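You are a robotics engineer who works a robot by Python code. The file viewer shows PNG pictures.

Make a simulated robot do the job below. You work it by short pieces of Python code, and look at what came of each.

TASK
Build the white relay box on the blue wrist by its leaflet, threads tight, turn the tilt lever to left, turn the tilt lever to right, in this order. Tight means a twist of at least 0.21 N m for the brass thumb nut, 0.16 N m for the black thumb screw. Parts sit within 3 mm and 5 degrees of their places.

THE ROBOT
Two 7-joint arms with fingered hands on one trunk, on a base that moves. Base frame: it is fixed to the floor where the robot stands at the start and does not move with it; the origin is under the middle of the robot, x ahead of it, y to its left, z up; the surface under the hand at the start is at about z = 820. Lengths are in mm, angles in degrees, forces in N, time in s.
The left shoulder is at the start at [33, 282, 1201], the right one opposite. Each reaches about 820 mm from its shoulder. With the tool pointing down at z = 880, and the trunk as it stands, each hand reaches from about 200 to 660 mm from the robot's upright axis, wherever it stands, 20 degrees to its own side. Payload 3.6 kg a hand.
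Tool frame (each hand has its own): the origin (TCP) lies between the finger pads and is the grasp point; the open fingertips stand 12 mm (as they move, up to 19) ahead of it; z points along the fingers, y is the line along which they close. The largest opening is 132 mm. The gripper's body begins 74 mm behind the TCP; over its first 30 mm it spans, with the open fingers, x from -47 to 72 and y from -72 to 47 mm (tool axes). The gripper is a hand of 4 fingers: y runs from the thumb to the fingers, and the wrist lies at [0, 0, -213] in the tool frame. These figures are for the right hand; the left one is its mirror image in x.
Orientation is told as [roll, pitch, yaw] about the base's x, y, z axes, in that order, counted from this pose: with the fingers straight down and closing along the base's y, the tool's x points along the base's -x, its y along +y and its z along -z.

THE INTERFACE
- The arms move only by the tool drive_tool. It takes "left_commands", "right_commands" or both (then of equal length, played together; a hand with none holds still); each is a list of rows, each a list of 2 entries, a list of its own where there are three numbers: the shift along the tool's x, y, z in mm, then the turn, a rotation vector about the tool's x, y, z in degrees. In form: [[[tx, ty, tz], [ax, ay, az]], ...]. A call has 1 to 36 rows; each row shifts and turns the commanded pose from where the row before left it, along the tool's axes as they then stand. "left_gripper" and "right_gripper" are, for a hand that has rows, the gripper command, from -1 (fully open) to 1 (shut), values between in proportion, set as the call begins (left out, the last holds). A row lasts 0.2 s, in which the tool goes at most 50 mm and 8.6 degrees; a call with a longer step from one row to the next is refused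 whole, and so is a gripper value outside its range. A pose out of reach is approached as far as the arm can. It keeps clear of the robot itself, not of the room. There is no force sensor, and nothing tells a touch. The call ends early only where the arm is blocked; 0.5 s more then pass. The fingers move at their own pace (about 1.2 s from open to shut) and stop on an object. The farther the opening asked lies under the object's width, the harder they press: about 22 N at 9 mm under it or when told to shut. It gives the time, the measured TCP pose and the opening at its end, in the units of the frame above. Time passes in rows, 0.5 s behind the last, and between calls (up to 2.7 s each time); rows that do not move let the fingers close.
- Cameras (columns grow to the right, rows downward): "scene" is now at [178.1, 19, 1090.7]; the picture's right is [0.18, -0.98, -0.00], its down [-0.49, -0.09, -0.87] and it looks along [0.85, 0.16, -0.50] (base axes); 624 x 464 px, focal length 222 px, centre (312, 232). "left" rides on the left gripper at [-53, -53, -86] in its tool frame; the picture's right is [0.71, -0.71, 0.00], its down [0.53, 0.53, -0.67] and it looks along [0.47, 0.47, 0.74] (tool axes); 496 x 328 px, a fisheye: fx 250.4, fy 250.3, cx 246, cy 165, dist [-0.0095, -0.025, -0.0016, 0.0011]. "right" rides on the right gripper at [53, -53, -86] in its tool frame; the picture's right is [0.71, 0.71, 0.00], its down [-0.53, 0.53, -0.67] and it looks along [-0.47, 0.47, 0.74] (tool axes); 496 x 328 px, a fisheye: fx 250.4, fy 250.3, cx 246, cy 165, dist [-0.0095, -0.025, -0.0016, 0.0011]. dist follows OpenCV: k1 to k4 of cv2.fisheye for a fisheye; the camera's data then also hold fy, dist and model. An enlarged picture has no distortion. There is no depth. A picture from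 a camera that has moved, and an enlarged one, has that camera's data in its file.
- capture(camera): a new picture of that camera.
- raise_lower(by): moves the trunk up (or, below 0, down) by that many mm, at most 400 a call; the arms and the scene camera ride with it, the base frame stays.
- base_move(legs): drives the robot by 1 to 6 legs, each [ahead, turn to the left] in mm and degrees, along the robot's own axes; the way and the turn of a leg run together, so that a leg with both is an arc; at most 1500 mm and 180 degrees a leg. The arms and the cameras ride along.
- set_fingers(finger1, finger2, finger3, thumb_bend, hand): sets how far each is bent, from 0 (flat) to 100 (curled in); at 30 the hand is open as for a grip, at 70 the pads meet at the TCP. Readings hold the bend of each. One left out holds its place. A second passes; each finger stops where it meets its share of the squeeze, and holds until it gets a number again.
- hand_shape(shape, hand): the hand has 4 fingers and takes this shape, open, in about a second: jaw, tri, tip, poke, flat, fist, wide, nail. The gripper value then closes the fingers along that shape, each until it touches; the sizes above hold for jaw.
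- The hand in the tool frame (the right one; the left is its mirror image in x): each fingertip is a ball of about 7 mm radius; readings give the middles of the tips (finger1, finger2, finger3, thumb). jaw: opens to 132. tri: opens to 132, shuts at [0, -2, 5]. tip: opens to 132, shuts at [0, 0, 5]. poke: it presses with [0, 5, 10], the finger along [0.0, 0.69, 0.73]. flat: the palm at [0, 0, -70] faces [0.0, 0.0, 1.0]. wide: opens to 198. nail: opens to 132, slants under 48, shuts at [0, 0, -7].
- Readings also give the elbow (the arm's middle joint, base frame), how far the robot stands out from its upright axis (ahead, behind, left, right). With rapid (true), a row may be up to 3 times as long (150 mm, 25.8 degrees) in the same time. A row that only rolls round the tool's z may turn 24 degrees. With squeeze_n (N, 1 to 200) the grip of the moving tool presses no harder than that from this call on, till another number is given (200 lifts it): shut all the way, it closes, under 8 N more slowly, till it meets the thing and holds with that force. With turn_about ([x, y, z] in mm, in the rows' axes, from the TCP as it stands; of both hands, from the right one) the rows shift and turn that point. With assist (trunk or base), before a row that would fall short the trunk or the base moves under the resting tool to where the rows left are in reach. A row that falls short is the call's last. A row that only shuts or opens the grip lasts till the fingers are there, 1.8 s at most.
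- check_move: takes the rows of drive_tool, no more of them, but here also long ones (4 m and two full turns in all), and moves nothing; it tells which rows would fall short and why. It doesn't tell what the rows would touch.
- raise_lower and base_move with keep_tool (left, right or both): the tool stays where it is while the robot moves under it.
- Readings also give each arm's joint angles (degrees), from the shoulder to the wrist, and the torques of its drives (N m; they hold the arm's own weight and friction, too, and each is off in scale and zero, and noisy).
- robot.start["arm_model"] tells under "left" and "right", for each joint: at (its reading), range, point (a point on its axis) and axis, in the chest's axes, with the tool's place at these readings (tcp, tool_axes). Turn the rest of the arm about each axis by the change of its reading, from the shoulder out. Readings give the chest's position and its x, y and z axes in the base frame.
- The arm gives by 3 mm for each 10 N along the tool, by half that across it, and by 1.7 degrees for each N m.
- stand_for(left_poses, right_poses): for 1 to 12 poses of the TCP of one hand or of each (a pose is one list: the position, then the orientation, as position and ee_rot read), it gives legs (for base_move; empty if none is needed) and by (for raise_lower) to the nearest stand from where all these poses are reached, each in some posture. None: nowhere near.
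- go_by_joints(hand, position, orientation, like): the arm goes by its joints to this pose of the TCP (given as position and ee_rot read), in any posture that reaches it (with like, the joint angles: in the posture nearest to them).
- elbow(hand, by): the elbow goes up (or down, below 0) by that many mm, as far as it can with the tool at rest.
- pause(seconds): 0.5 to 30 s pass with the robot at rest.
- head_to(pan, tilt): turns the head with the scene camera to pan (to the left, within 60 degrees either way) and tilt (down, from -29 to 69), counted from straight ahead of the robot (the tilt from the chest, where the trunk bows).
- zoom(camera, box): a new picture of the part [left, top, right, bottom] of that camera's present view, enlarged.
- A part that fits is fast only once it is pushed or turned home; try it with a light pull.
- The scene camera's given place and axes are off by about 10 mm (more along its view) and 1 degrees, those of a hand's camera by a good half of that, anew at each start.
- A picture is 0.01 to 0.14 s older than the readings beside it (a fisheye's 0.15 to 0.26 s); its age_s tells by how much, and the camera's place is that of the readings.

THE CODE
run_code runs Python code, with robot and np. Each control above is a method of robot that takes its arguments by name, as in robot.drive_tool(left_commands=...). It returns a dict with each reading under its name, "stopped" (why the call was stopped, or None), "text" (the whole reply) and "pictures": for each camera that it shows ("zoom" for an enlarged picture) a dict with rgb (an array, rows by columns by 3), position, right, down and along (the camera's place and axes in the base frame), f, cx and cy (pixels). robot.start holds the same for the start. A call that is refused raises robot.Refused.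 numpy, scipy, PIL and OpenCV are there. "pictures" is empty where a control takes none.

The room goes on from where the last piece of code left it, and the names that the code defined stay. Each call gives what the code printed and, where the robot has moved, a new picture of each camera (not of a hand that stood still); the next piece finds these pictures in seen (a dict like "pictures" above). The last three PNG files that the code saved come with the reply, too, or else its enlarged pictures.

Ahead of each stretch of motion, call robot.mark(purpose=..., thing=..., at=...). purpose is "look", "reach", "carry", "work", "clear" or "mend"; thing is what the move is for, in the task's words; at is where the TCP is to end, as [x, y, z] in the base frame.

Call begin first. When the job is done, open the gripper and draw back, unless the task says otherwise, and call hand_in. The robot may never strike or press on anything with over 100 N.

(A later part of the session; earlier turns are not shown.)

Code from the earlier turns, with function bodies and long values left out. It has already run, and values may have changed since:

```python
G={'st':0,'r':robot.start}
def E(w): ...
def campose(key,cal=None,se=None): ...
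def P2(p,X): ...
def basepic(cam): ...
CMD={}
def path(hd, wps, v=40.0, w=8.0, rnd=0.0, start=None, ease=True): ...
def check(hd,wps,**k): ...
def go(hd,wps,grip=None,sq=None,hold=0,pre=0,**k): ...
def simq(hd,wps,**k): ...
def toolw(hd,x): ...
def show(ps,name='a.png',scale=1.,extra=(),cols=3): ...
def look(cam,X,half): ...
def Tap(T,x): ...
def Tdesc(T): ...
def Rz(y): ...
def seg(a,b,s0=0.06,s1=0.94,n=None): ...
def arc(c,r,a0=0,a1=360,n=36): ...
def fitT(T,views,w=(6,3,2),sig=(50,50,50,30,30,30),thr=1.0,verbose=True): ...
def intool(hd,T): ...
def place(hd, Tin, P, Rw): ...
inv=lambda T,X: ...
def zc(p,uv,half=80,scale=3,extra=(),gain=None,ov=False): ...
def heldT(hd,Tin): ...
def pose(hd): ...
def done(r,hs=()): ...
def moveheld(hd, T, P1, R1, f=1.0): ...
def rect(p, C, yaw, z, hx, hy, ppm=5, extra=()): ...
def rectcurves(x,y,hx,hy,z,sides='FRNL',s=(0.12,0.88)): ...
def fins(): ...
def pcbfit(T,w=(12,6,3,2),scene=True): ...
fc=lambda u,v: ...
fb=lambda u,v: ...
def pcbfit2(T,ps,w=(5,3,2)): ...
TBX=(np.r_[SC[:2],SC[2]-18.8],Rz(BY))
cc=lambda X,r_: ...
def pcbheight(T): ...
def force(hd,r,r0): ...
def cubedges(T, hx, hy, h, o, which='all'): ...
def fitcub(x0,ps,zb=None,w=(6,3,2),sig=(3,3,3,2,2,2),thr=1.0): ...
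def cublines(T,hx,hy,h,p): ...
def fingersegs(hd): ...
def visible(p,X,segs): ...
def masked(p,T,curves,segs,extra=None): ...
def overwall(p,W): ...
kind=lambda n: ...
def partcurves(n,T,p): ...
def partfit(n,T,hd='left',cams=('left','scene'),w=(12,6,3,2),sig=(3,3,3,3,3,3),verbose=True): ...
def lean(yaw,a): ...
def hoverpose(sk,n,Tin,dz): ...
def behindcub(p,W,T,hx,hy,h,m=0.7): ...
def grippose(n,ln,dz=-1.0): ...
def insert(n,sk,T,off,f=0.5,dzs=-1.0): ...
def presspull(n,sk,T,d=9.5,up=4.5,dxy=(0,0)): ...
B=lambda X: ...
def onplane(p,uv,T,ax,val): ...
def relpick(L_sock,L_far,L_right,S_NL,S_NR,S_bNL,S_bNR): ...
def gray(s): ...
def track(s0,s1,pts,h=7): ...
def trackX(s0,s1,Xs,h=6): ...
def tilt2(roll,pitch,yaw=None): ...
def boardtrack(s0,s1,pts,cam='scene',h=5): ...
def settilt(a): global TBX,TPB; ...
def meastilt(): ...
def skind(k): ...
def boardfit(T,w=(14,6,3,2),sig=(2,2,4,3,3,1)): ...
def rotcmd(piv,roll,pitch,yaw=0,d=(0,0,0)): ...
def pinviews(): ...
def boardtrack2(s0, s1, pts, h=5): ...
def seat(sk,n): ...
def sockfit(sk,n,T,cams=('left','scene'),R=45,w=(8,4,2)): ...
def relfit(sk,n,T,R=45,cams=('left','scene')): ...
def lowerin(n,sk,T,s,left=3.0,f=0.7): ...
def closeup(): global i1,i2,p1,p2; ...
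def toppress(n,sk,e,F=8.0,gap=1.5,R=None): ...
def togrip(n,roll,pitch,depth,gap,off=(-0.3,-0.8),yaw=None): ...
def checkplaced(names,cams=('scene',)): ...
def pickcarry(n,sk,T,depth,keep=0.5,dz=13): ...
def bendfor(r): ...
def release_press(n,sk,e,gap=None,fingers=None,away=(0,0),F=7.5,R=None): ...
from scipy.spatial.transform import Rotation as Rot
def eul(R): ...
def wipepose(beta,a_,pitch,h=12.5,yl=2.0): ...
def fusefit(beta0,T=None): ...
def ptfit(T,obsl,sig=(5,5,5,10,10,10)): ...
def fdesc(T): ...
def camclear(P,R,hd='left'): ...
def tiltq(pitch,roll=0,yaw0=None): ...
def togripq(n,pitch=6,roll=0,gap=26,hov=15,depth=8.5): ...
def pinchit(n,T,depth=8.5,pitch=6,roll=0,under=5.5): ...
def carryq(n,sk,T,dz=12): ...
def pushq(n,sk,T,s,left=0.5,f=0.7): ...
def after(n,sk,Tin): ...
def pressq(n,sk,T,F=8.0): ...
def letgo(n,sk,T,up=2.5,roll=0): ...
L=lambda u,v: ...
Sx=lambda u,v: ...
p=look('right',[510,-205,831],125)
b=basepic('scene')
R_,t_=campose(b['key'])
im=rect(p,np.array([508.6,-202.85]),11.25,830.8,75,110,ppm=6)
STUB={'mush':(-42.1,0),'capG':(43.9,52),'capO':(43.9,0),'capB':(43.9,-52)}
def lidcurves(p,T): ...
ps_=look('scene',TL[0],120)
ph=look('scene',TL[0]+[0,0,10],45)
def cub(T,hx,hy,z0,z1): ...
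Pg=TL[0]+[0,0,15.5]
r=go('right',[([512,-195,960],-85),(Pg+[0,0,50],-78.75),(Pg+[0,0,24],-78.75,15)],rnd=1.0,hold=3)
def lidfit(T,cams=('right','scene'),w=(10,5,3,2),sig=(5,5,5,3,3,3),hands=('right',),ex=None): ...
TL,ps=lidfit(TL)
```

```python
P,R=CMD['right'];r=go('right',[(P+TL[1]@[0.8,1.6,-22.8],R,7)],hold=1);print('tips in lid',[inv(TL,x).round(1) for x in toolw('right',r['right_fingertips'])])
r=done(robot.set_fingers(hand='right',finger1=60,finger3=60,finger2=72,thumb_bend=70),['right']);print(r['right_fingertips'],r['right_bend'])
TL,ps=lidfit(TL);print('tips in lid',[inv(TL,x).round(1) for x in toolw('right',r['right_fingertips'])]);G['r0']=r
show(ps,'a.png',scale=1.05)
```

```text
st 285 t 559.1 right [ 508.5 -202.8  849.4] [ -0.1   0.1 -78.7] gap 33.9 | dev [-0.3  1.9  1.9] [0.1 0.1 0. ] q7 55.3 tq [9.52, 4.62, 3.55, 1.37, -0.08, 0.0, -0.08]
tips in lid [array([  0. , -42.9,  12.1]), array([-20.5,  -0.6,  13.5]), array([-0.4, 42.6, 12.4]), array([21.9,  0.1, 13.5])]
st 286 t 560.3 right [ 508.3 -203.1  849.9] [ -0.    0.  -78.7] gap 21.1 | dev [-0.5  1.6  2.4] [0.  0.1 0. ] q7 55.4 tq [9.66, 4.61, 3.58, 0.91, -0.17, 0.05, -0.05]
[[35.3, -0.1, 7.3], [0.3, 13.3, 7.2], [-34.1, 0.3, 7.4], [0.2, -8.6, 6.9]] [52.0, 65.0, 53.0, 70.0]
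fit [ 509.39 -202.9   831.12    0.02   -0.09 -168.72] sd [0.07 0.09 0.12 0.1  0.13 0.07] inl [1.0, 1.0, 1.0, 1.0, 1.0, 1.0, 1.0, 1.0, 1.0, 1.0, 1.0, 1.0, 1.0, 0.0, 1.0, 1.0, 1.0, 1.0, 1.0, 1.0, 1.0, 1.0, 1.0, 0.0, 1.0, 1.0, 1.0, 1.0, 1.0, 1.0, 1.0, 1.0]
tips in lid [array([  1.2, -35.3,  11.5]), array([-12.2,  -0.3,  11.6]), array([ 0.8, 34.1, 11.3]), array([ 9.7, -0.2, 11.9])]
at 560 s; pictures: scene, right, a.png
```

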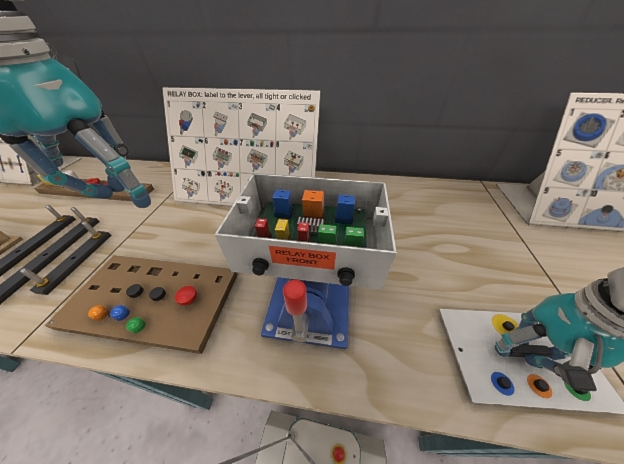

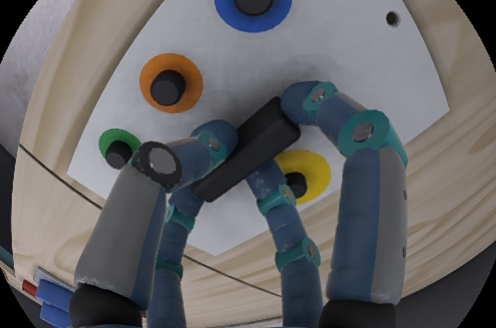

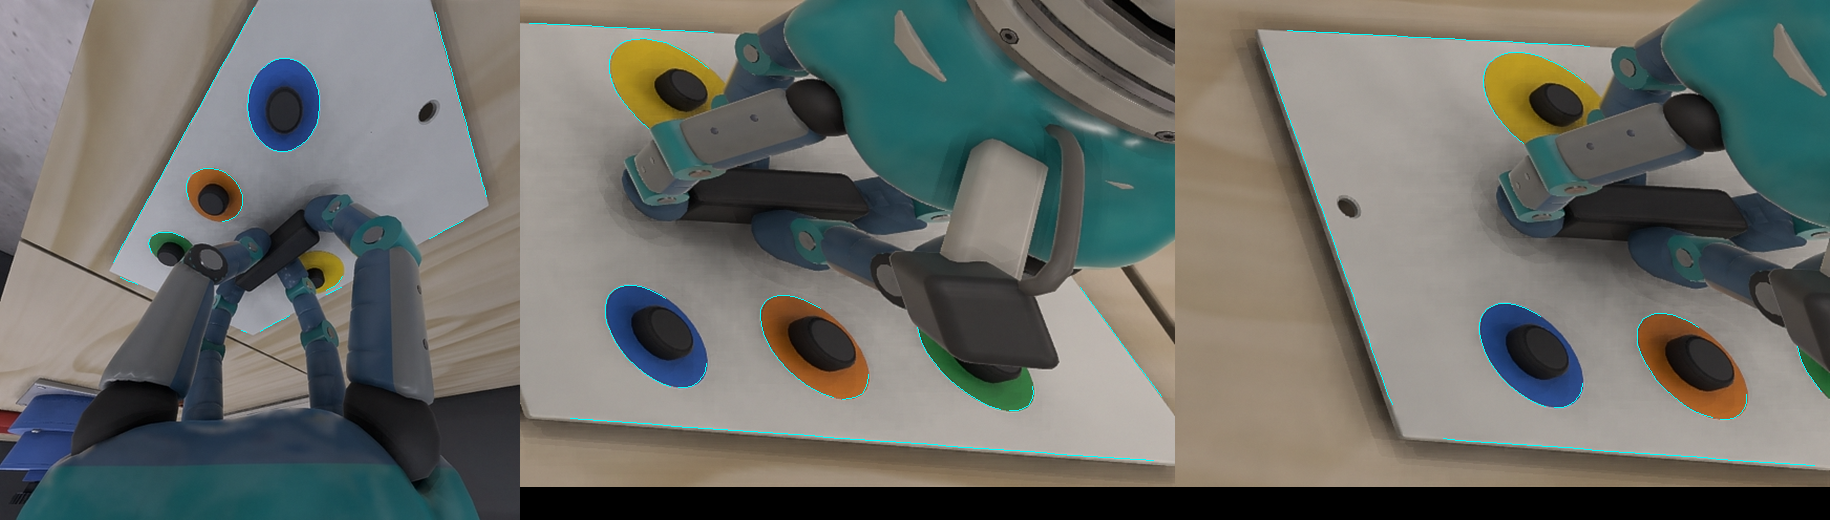

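```python
TR=(Tap(TBX,[0,0,72.0]),TBX[1]);print(Tdesc(TR))
def rimcurves(p,T,lug=True):
    oc=inv(T,campose(p['key'])[1]);X,Y=69.3,104.4;cv=[]
    for A,B,front in (([X,-Y,0],[X,Y,0],oc[0]>X),([-X,-Y,0],[-X,Y,0],oc[0]<-X),([-X,Y,0],[X,Y,0],oc[1]>Y),([-X,-Y,0],[X,-Y,0],oc[1]<-Y)):
        cv.append(seg(A,B))
    if lug: cv+=[arc([0,y,0],4.0,n=24) for y in(94.3,-94.3)]
    return cv
segs=fingersegs('left');views=[]
for X in ([0,60,0],[0,-60,0]):
    p=look('scene',Tap(TR,X),75);views.append((p,masked(p,TR,rimcurves(p,TR),segs)))
try:
    p=look('left',Tap(TR,[0,80,0]),80);views.append((p,masked(p,TR,rimcurves(p,TR),segs)))
except Exception as e: print(e)
TR2=fitT(TR,views,w=(5,3,2),sig=(1,1,0.5,0.3,0.3,0.5),thr=0.6)
print(inv(TR,TR2[0]))
show([v[0] for v in views],'a.png',scale=1.4,cols=2)
TinL=intool('right',TL)
robot.mark(purpose='carry',thing='lid',at=list(map(float,Tap(TR2,[0,0,22]))))
P,R=CMD['right'];r=go('right',[(P+[0,0,28],R,8)],hold=1);print(r['right_fingertips'],force('right',r,G['r0']))
T_,ps=lidfit(heldT('right',TinL));print(Tdesc(intool('right',T_)),Tdesc(TinL));TinL=intool('right',T_)
```

```text
[ 542.76  152.86 1038.86    0.7     0.      6.78]
fit [ 541.65  152.5  1039.34    0.65    0.62    6.97] sd [0.15 0.15 0.14 0.11 0.07 0.12] inl [1.0, 1.0, 1.0, 0.1, 1.0, 1.0, 0.7, 0.2, 1.0, 0.9, 0.7, 0.6, 0.3, 0.1]
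[-1.14 -0.21  0.48]
st 287 t 561.6 right [ 509.  -203.9  875.7] [ -0.    0.1 -78.7] gap 20.8 | dev [0.2 0.8 0.2] [0.1 0.1 0. ] q7 56.4 tq [10.79, 4.64, 4.37, 1.54, 0.06, -0.14, -0.09]
[[35.3, -0.1, 7.3], [-0.3, 15.5, 9.0], [-34.1, 0.3, 7.4], [0.2, -6.0, 3.3]] [-1.2 -0.2  5.2]
fit [ 509.21 -203.25  861.07    0.99   -0.37 -168.86] sd [0.11 0.18 0.23 0.18 0.2  0.11] inl [0.7, 1.0, 0.5, 0.9, 0.2, 1.0, 0.3, 0.1, 0.0, 0.4, 0.3, 0.4, 0.2, 0.5, 0.8, 0.0, 0.3, 0.3, 0.0, 0.3, 0.3, 0.3, 0.0, 0.4, 0.5, 0.7, 0.3, 0.3, 0.0, 0.6, 0.3, 0.1, 0.2]
[   0.62    0.31   14.63 -178.94    0.32  -89.88] [  -0.04    1.13   18.79 -179.93    0.04  -90.01]
at 562 s; pictures: scene, right, a.png
```

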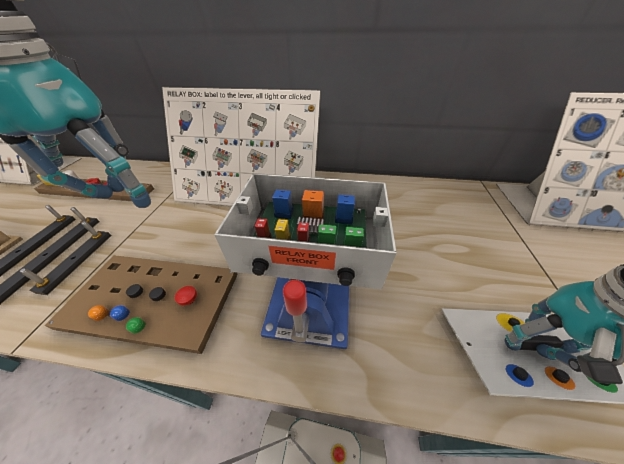

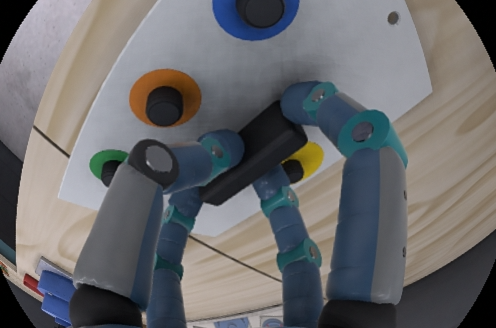

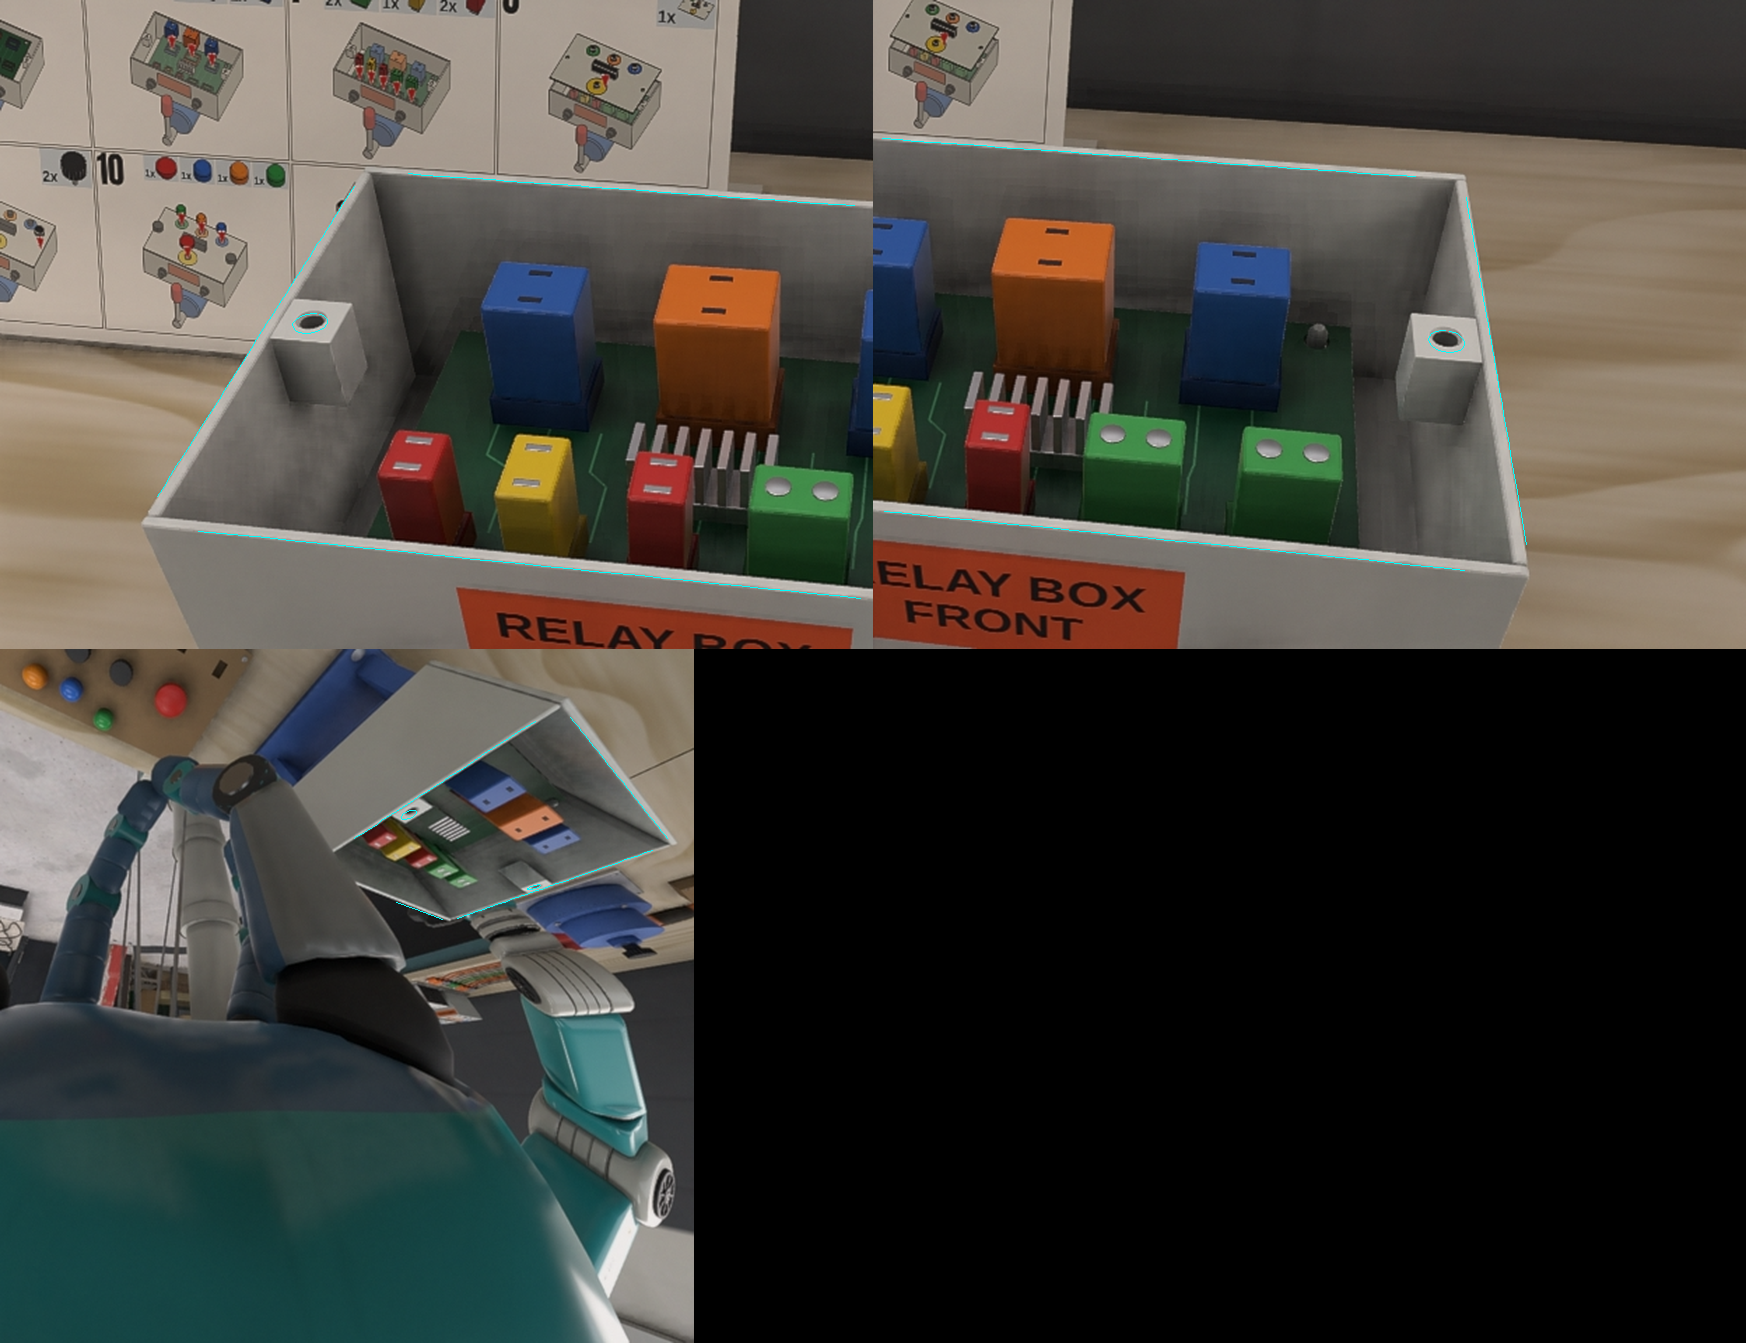

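```python
T0_=heldT('right',TinL);best=None
pr=look('right',T0_[0],125)
cen={}
show([pr],'a.png',scale=1.8)
def lidtry(a):
    c=Tap(T0_,[0,0,11]);D=T0_[1]@E([0,a,0])@T0_[1].T
    Tt=(c+D@(toolw('right',[0,4.5,18.8])-c),D@T0_[1]);return Tt
for a in (-20,-15,-10):
    T_,ps=lidfit(lidtry(a),w=(24,14,6,3),sig=(6,6,6,6,6,4));print(a,Tdesc(intool('right',T_)))
show(ps,'a.png',scale=1.05)
```

```text
fit [ 509.42 -202.55  858.2     1.3   -16.1  -168.39] sd [0.08 0.1  0.19 0.12 0.14 0.08] inl [1.0, 0.0, 0.0, 0.0, 0.0, 1.0, 1.0, 0.7, 1.0, 0.9, 0.3, 0.2, 0.2, 0.4, 0.6, 1.0, 0.4, 0.7, 1.0, 0.2, 0.1, 0.1, 0.2, 0.3, 0.4, 0.9, 0.4, 0.2, 0.1, 0.1, 0.2]
-20 [   1.26    0.66   17.5  -178.64   16.05  -90.33]
fit [ 510.14 -203.51  857.76    0.19  -16.39 -168.46] sd [0.08 0.08 0.14 0.1  0.09 0.07] inl [0.2, 1.0, 0.0, 1.0, 1.0, 1.0, 1.0, 1.0, 1.0, 1.0, 1.0, 1.0, 1.0, 1.0, 1.0, 0.5, 1.0, 1.0, 1.0, 1.0, 1.0, 1.0, 1.0, 1.0, 1.0, 0.7, 0.5, 1.0, 1.0, 1.0, 1.0, 1.0, 1.0, 1.0, 0.6]
-15 [   0.19    1.18   17.94 -179.74   16.34  -90.26]
fit [ 510.15 -203.49  857.77    0.2   -16.39 -168.46] sd [0.08 0.08 0.14 0.1  0.09 0.08] inl [0.2, 1.0, 0.2, 1.0, 1.0, 1.0, 1.0, 1.0, 1.0, 1.0, 1.0, 1.0, 1.0, 0.5, 1.0, 1.0, 1.0, 1.0, 1.0, 1.0, 1.0, 1.0, 1.0, 0.8, 0.6, 1.0, 1.0, 1.0, 1.0, 1.0, 1.0, 1.0, 0.8]
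-10 [   0.2     1.19   17.92 -179.74   16.34  -90.26]
at 562 s; pictures: a.png
```

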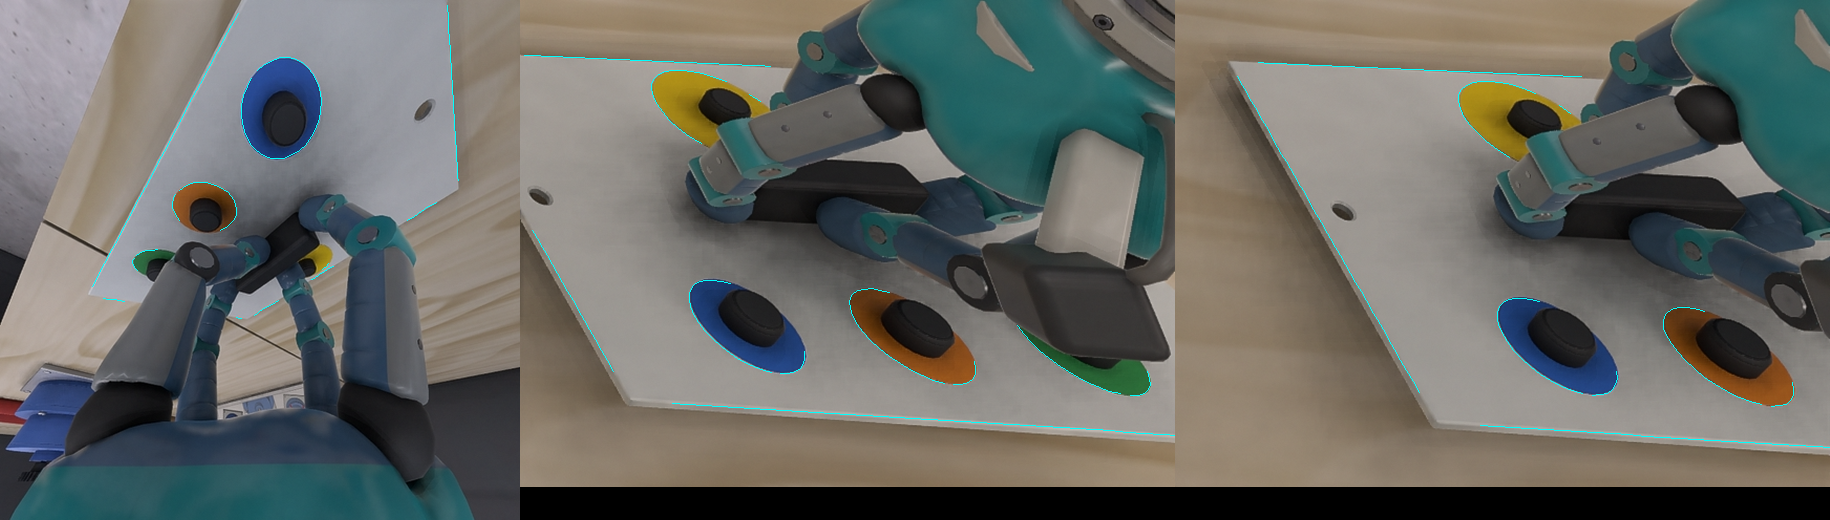

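```python
robot.mark(purpose='mend',thing='lid',at=list(map(float,pose('right')[0])))
TinL=intool('right',T_)
r=done(robot.set_fingers(hand='right',thumb_bend=66),['right']);print(r['right_fingertips'],r['right_bend'])
def lidauto(T0_,angs=(0,)):
    c=Tap(T0_,[0,0,11]);res=[]
    for a in angs:
        D=T0_[1]@E([0,a,0])@T0_[1].T;T1,ps=lidfit((c+D@(T0_[0]-c),D@T0_[1]),w=(24,14,6,3),sig=(6,6,6,6,6,4));print(a,'in tool',Tdesc(intool('right',T1)));res.append((T1,ps))
    return res
res=lidauto(heldT('right',TinL),(0,7,14))
show(res[1][1],'a.png',scale=1.05)
```

```text
st 288 t 562.6 right [ 508.9 -203.7  875.4] [ -0.1   0.1 -78.7] gap 21.7 | dev [ 0.1  1.  -0.1] [0.1 0.1 0. ] q7 56.3 tq [10.31, 4.83, 4.39, 1.77, 0.0, -0.07, -0.11]
[[35.3, -0.1, 7.3], [-0.1, 14.4, 8.8], [-33.7, 0.0, 7.9], [0.8, -11.1, 3.8]] [52.0, 64.0, 53.0, 67.0]
fit [ 509.59 -203.21  856.41   -0.09   -4.95 -168.97] sd [0.07 0.08 0.14 0.11 0.12 0.08] inl [0.8, 1.0, 0.4, 1.0, 1.0, 1.0, 1.0, 1.0, 1.0, 1.0, 1.0, 1.0, 1.0, 1.0, 1.0, 0.0, 1.0, 1.0, 1.0, 1.0, 1.0, 1.0, 1.0, 1.0, 1.0, 1.0, 0.1, 1.0, 1.0, 1.0, 1.0, 1.0, 1.0, 1.0, 1.0]
0 in tool [  0.34   0.83  18.97 179.98   4.87 -89.76]
fit [ 509.59 -203.23  856.39   -0.08   -4.94 -168.97] sd [0.07 0.08 0.14 0.11 0.11 0.07] inl [0.7, 1.0, 0.4, 1.0, 1.0, 1.0, 1.0, 1.0, 1.0, 1.0, 1.0, 1.0, 1.0, 0.2, 1.0, 1.0, 0.7, 1.0, 1.0, 1.0, 1.0, 1.0, 1.0, 1.0, 0.2, 1.0, 1.0, 0.7, 1.0, 1.0, 1.0, 1.0, 1.0]
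7 in tool [  0.33   0.84  18.99 179.99   4.86 -89.75]
fit [ 509.62 -203.24  856.34   -0.11   -4.93 -168.98] sd [0.07 0.08 0.14 0.11 0.11 0.08] inl [0.7, 1.0, 0.2, 1.0, 1.0, 1.0, 1.0, 0.8, 1.0, 1.0, 1.0, 1.0, 1.0, 0.2, 1.0, 0.0, 1.0, 1.0, 1.0, 1.0, 1.0, 1.0, 1.0, 1.0, 0.1, 1.0, 1.0, 1.0, 0.7, 1.0, 1.0, 1.0, 1.0]
14 in tool [  0.31   0.86  19.04 179.96   4.85 -89.74]
at 563 s; pictures: scene, a.png
```

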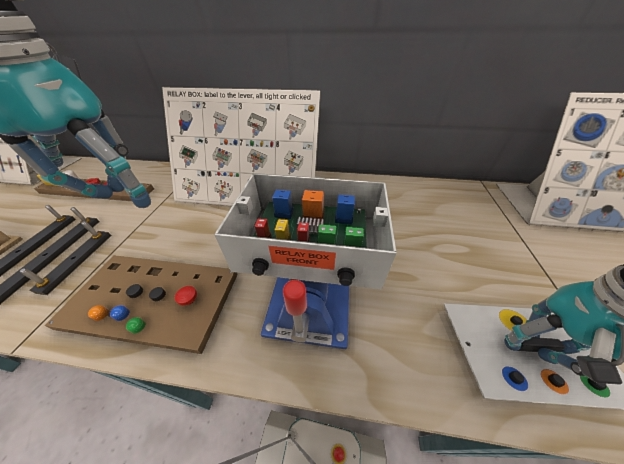

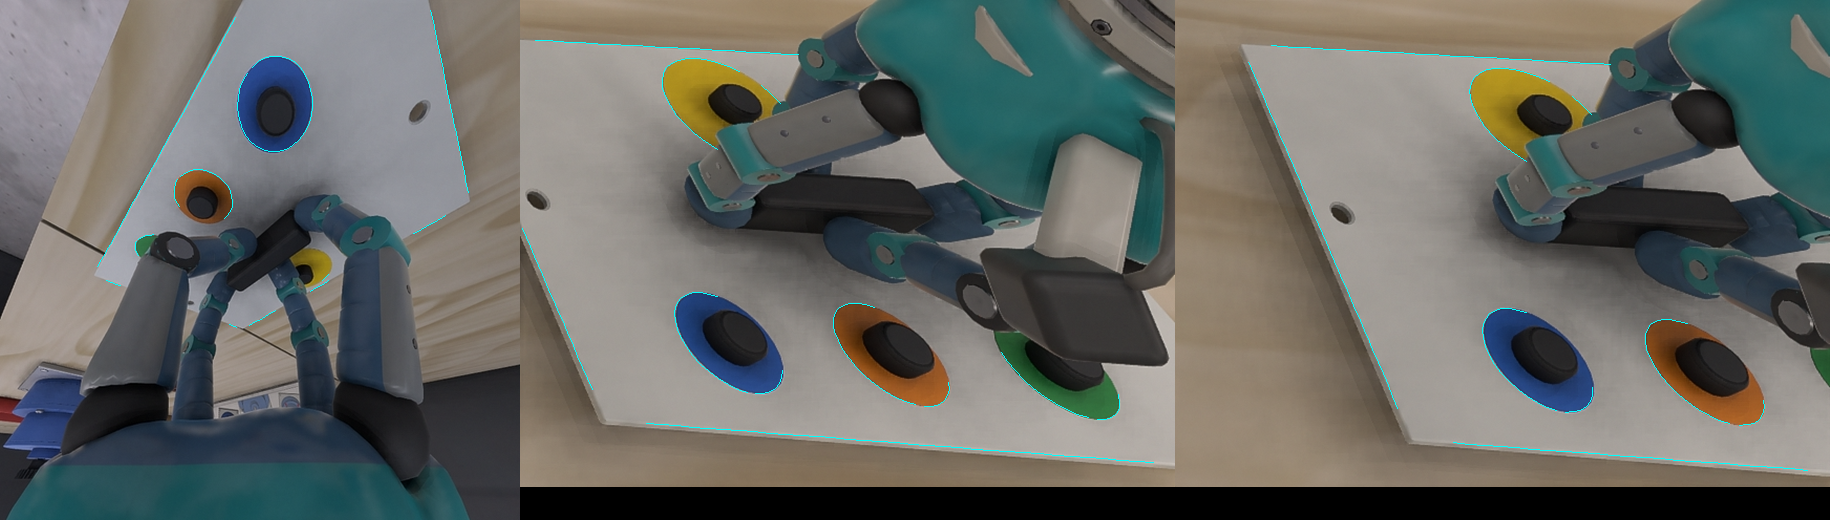

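```python
TinL=intool('right',res[1][0])
r=done(robot.set_fingers(hand='right',finger2=69),['right']);print(r['right_fingertips'],r['right_bend'])
res=lidauto(heldT('right',TinL),(0,5))
show(res[1][1],'a.png',scale=1.05)
```

```text
st 289 t 563.5 right [ 508.9 -203.7  875.4] [ -0.1   0.1 -78.7] gap 21.2 | dev [ 0.1  1.  -0.1] [0.1 0.1 0. ] q7 56.3 tq [10.57, 5.27, 4.45, 1.89, 0.0, -0.07, -0.1]
[[35.3, -0.1, 7.3], [0.0, 15.1, 8.3], [-33.7, 0.0, 7.9], [-0.5, -7.9, 2.1]] [52.0, 64.0, 53.0, 67.0]
fit [ 509.94 -203.18  856.61   -0.12   -6.84 -168.84] sd [0.07 0.09 0.13 0.09 0.11 0.07] inl [1.0, 0.4, 0.0, 1.0, 1.0, 0.0, 1.0, 0.8, 1.0, 0.9, 1.0, 1.0, 1.0, 0.4, 1.0, 0.0, 1.0, 1.0, 1.0, 1.0, 1.0, 1.0, 1.0, 1.0, 0.9, 0.6, 1.0, 1.0, 1.0, 1.0, 1.0, 1.0, 1.0, 1.0, 0.8]
0 in tool [  0.31   1.19  18.82 179.95   6.77 -89.88]
fit [ 509.96 -203.16  856.63   -0.12   -6.86 -168.85] sd [0.07 0.09 0.14 0.1  0.11 0.07] inl [1.0, 0.4, 0.0, 1.0, 1.0, 0.0, 1.0, 0.8, 1.0, 0.8, 1.0, 1.0, 1.0, 0.4, 1.0, 0.0, 1.0, 1.0, 1.0, 1.0, 1.0, 1.0, 1.0, 0.9, 0.6, 1.0, 1.0, 1.0, 0.5, 1.0, 1.0, 1.0, 0.9]
5 in tool [  0.32   1.2   18.8  179.96   6.78 -89.88]
at 564 s; pictures: scene, a.png
```

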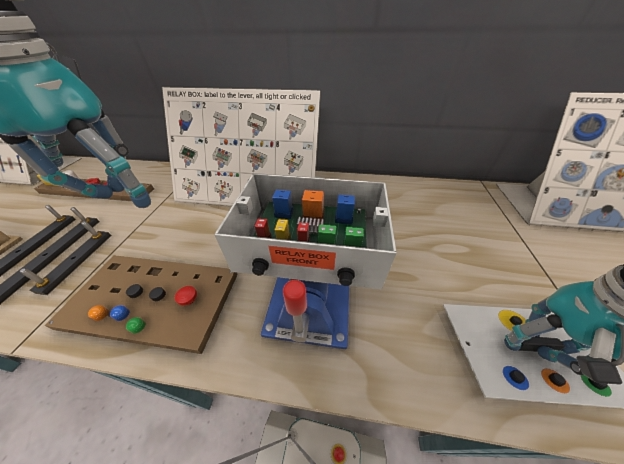

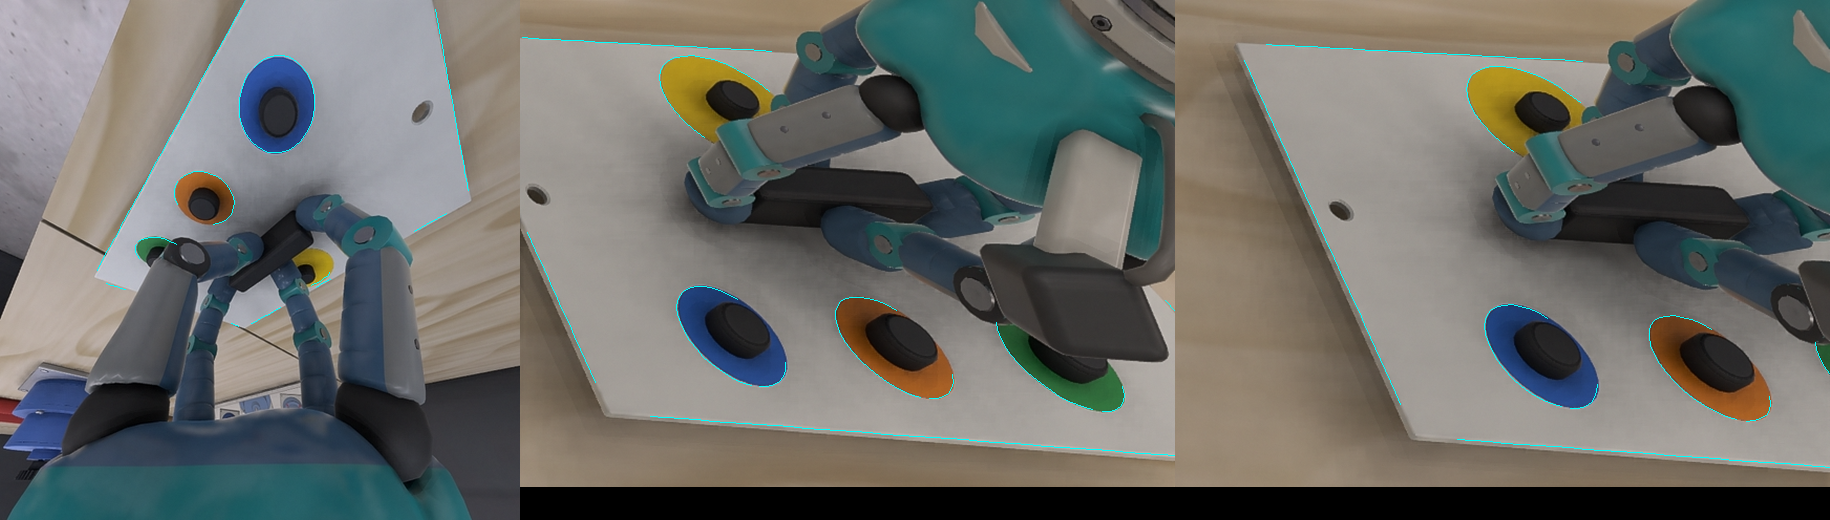

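```python
TinL=intool('right',res[1][0])
TRf=(Tap(TR,[-0.4,-0.1,0.2]),TR[1]);TLID=(Tap(TRf,[0,0,3.0]),TRf[1])
Ph,Rh=place('right',TinL,Tap(TLID,[0,0,19]),TLID[1]);print(Ph,eul(Rh))
robot.mark(purpose='carry',thing='lid',at=list(map(float,Ph-[0,0,19])))
P,R=CMD['right'];lev=lambda yw:place('right',TinL,[0,0,0],Rz(yw-90))[1]
wps=[(P+[0,0,40],lev(-70),25),([512,-195,1000],lev(0)),([520,-160,1085],lev(60)),([528,-60,1108],Rh),([Ph[0],Ph[1]-10,1108],Rh,30),(Ph,Rh,10)]
print(simq('right',wps,rnd=1.2,v=35,w=7));c=check('right',wps,rnd=1.2,v=35,w=7)
pp=path('right',wps,rnd=1.2,v=35,w=7)[0]
def lidclear(P,R):
    T=(P+R@TinL[0],R@TinL[1]);pts=np.array([Tap(T,[x,y,-8]) for x in np.linspace(-70,70,8) for y in np.linspace(-105,105,12)]);q=np.array([inv(TBX,x) for x in pts])
    return np.linalg.norm(np.maximum(np.abs(q-[0,0,35])-[69,104,37],0),axis=1).min()
print([int(lidclear(*x)) for x in pp])
```

```text
[ 545.79  152.93 1079.58] [6.781544597813219, -0.7547614545452832, 96.89853068727386]
(array([  88.,    8.,  -83.,   71.,   96.,  -80., -105.]), np.float64(0.1))
37 rows: every row is in reach
right fingertips at the last pose, as now bent (base frame): [[550.0, 119.0, 1073.0], [531.0, 152.0, 1074.0], [541.0, 187.0, 1073.0], [554.0, 154.0, 1077.0]]
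[172, 152, 140, 133, 127, 125, 126, 131, 140, 150, 158, 162, 162, 150, 135, 121, 109, 98, 89, 82, 77, 65, 53, 48, 44, 43, 44, 44, 44, 43, 43, 43, 42, 37, 28, 18, 14]
at 564 s; pictures: scene
```

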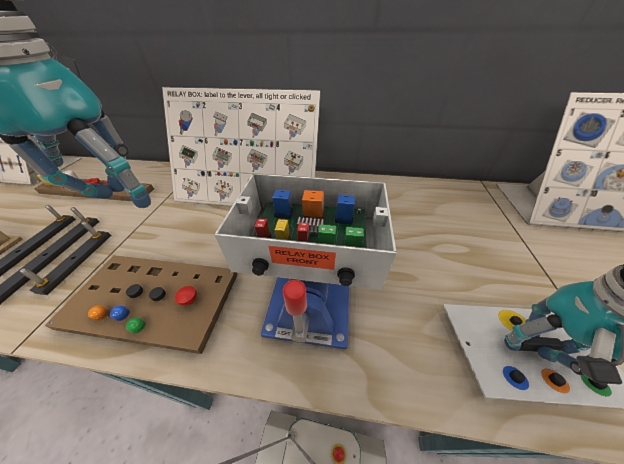

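```python
kw=dict(rnd=1.2,v=40,w=7.8);print(len(path('right',wps,**kw)[0]))
r=go('right',wps,hold=max(0,min(3,36-len(path('right',wps,**kw)[0]))),**kw);G['r0']=r;print(r['right_fingertips'])
T_,ps=lidfit(heldT('right',TinL),cams=('right','scene','left'),w=(20,10,5,2),hands=('right','left'));print('in tool',Tdesc(intool('right',T_)),'vs box',inv(TLID,T_[0]),np.degrees(Rot.from_matrix(TLID[1].T@T_[1]).as_rotvec()))
show(ps,'a.png',scale=1.4,cols=2)
```

```text
34
st 290 t 571.1 right [ 546.   153.6 1078.5] [ 7.  -0.8 97.1] gap 21.2 | dev [ 0.2  0.6 -1.1] [0.  0.2 0.2] q7 -105.6 tq [14.94, 3.08, 5.29, -0.31, 0.09, -0.11, -0.07]
[[35.3, -0.1, 7.3], [0.0, 14.1, 7.9], [-33.7, 0.0, 7.9], [-0.5, -7.9, 2.1]]
fit [ 542.96  153.31 1059.52    0.41   -1.08    7.07] sd [0.09 0.08 0.09 0.09 0.1  0.07] inl [1.0, 0.6, 0.0, 0.9, 1.0, 0.8, 1.0, 1.0, 1.0, 0.9, 1.0, 1.0, 1.0, 1.0, 1.0, 1.0, 0.0, 0.9, 1.0, 0.0, 1.0, 1.0, 0.9, 1.0, 1.0, 0.0, 1.0, 1.0, 0.5, 1.0, 1.0, 1.0, 0.6, 1.0, 0.4, 1.0, 1.0, 0.9, 1.0, 0.8, 0.5, 0.9, 1.0, 1.0, 1.0, 0.9, 1.0]
in tool [  0.15   0.72  19.21 179.63   8.05 -89.94] vs box [ 0.65  0.78 17.46] [-0.28 -1.08  0.3 ]
at 571 s; pictures: scene, right, a.png
```

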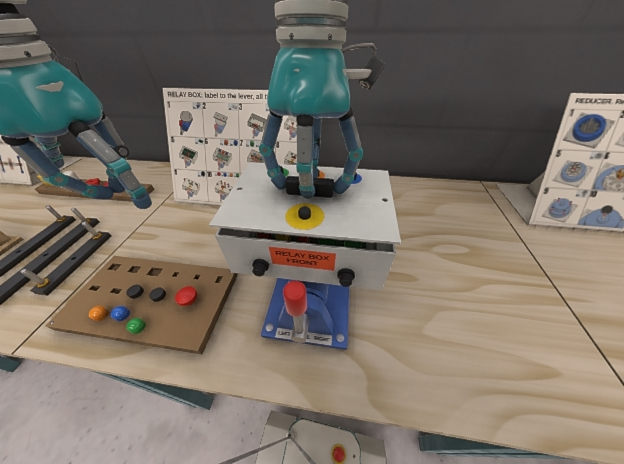

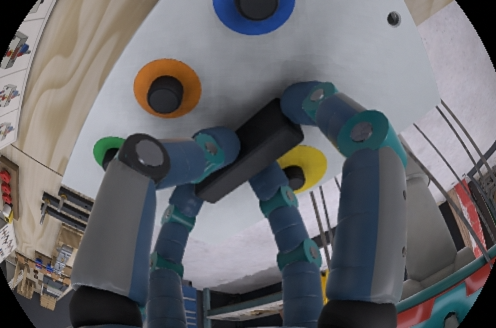

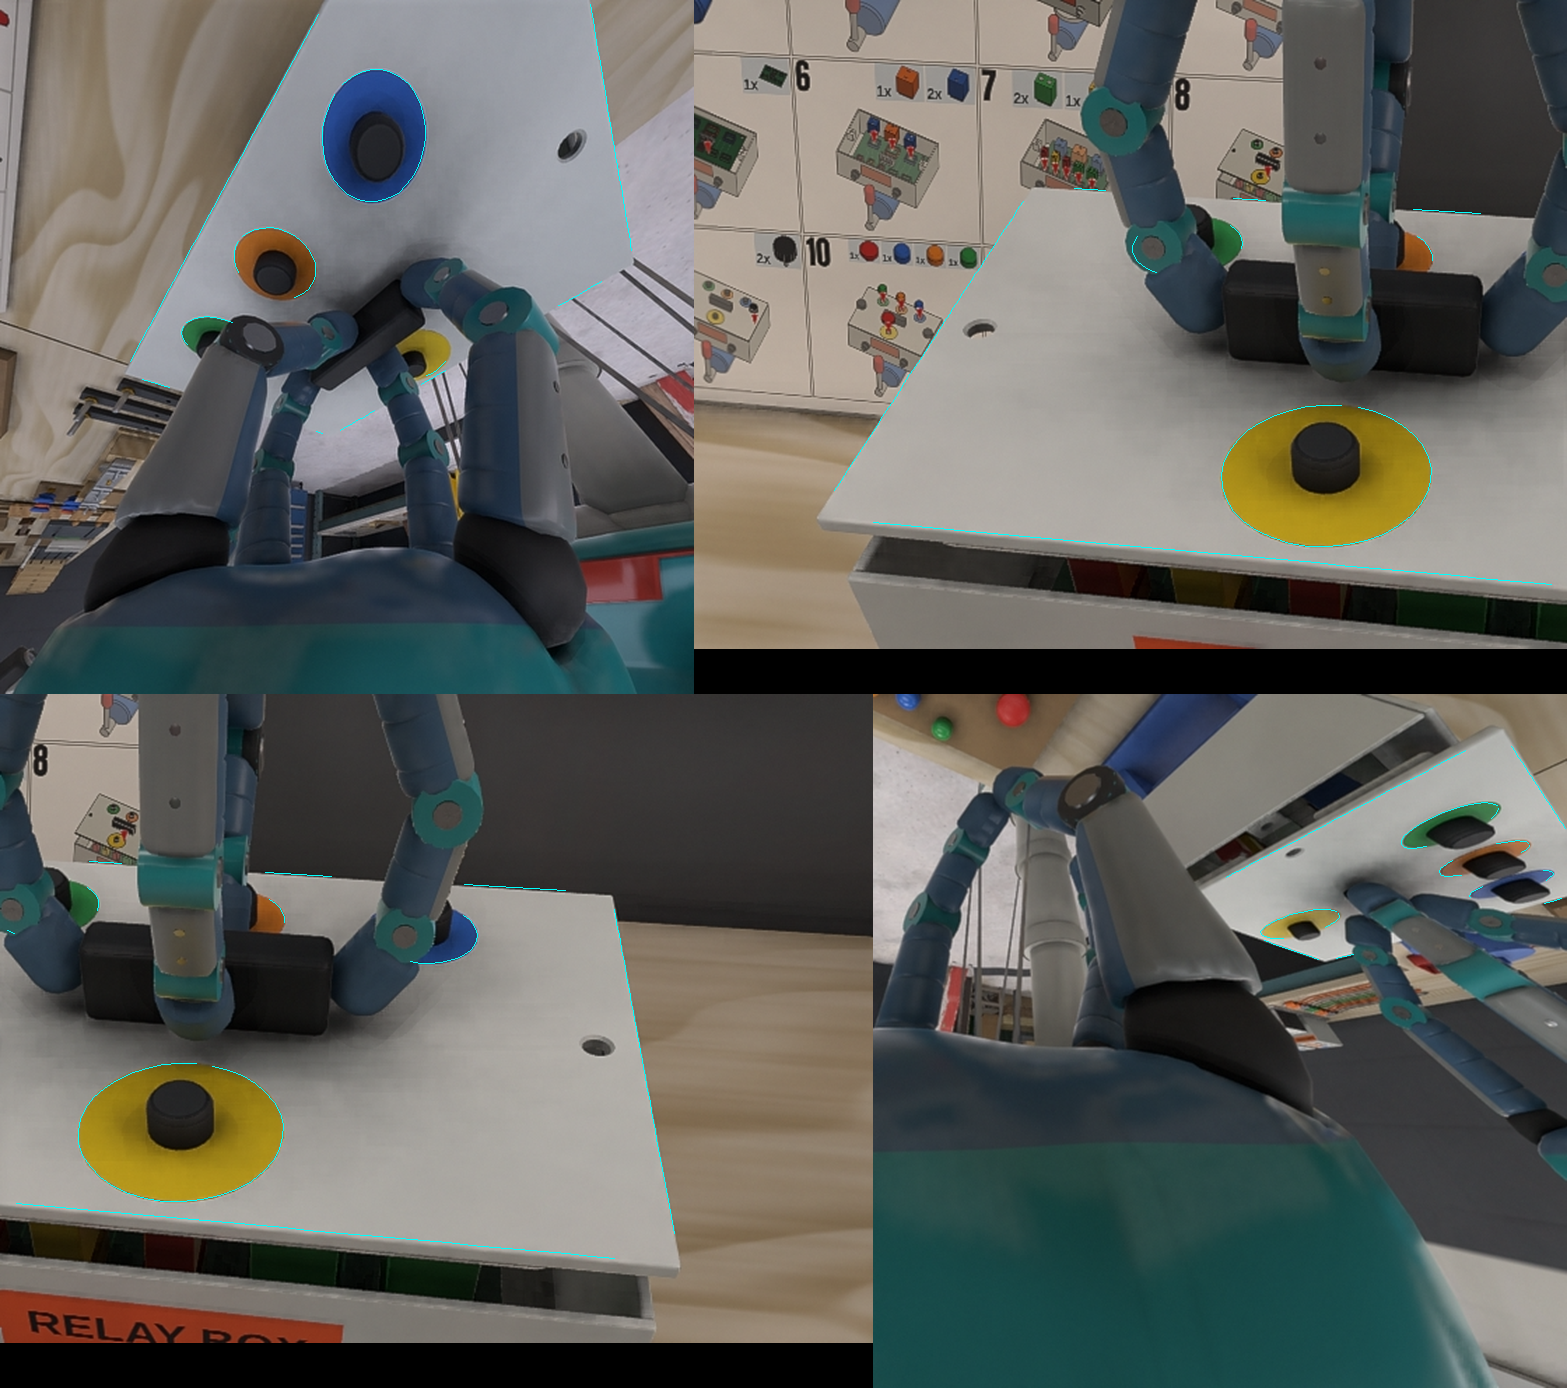

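```python
TinL=intool('right',T_)
P1,R1=moveheld('right',T_,Tap(TLID,[0,0,17.46]),TLID[1],0.9);up=TLID[1][:,2]
r=go('right',[(P1-up*8,R1,4),(P1-up*19,R1,2.5)],hold=3);print('F',force('right',r,G['r0']),r['right_fingertips'])
T_,ps=lidfit(heldT('right',TinL),cams=('right','scene','left'),w=(16,8,4,2),hands=('right','left'));print('in tool',Tdesc(intool('right',T_)),'vs box',inv(TLID,T_[0]),np.degrees(Rot.from_matrix(TLID[1].T@T_[1]).as_rotvec()))
def seams():
    ims=[]
    for X in ([-69,104,-2],[-69,-104,-2]):
        X=Tap(TLID,X);p=look('scene',X,14);ims.append(zc(p,P2(p,X),150,2))
    X=Tap(TLID,[69,104,-2]);p=look('left',X,14);ims.append(zc(p,P2(p,X),150,2))
    for y in (94.3,-94.3):
        X=Tap(TLID,[0,y,0]);p=look('scene',X,10);ims.append(zc(p,P2(p,X),75,4))
    return ims
ims=seams();X=Tap(TLID,[0,-94.3,0]);p=look('right',X,8);ims.append(zc(p,P2(p,X),100,3))
show(ims,'a.png',cols=3)
```

```text
st 291 t 573.3 right [ 545.7  153.2 1061.9] [ 7.9 -1.1 96.8] gap 20.9 | dev [0.2 0.9 1.4] [0.1 0.1 0.2] q7 -106.8 tq [14.55, 1.98, 5.02, -0.43, 0.16, -0.04, -0.1]
F [-0.6  0.7 -1.5] [[35.3, -0.1, 7.3], [0.0, 14.1, 7.9], [-33.7, 0.0, 7.9], [-0.5, -7.9, 2.1]]
fit [ 542.44  152.8  1043.23    0.28    0.03    6.74] sd [0.1  0.08 0.09 0.09 0.1  0.07] inl [0.7, 0.8, 0.5, 1.0, 1.0, 1.0, 0.9, 1.0, 1.0, 0.9, 1.0, 1.0, 1.0, 1.0, 1.0, 1.0, 1.0, 0.0, 1.0, 1.0, 0.0, 1.0, 1.0, 0.9, 1.0, 1.0, 0.0, 1.0, 1.0, 0.0, 1.0, 1.0, 0.9, 0.9, 1.0, 0.4, 1.0, 1.0, 1.0, 0.6, 1.0, 0.8, 0.8, 1.0, 1.0, 1.0, 1.0, 1.0]
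in tool [  0.36   0.68  18.99 179.21   7.84 -89.93] vs box [0.07 0.14 1.17] [-0.41  0.03 -0.03]
at 573 s; pictures: scene, right, a.png
```

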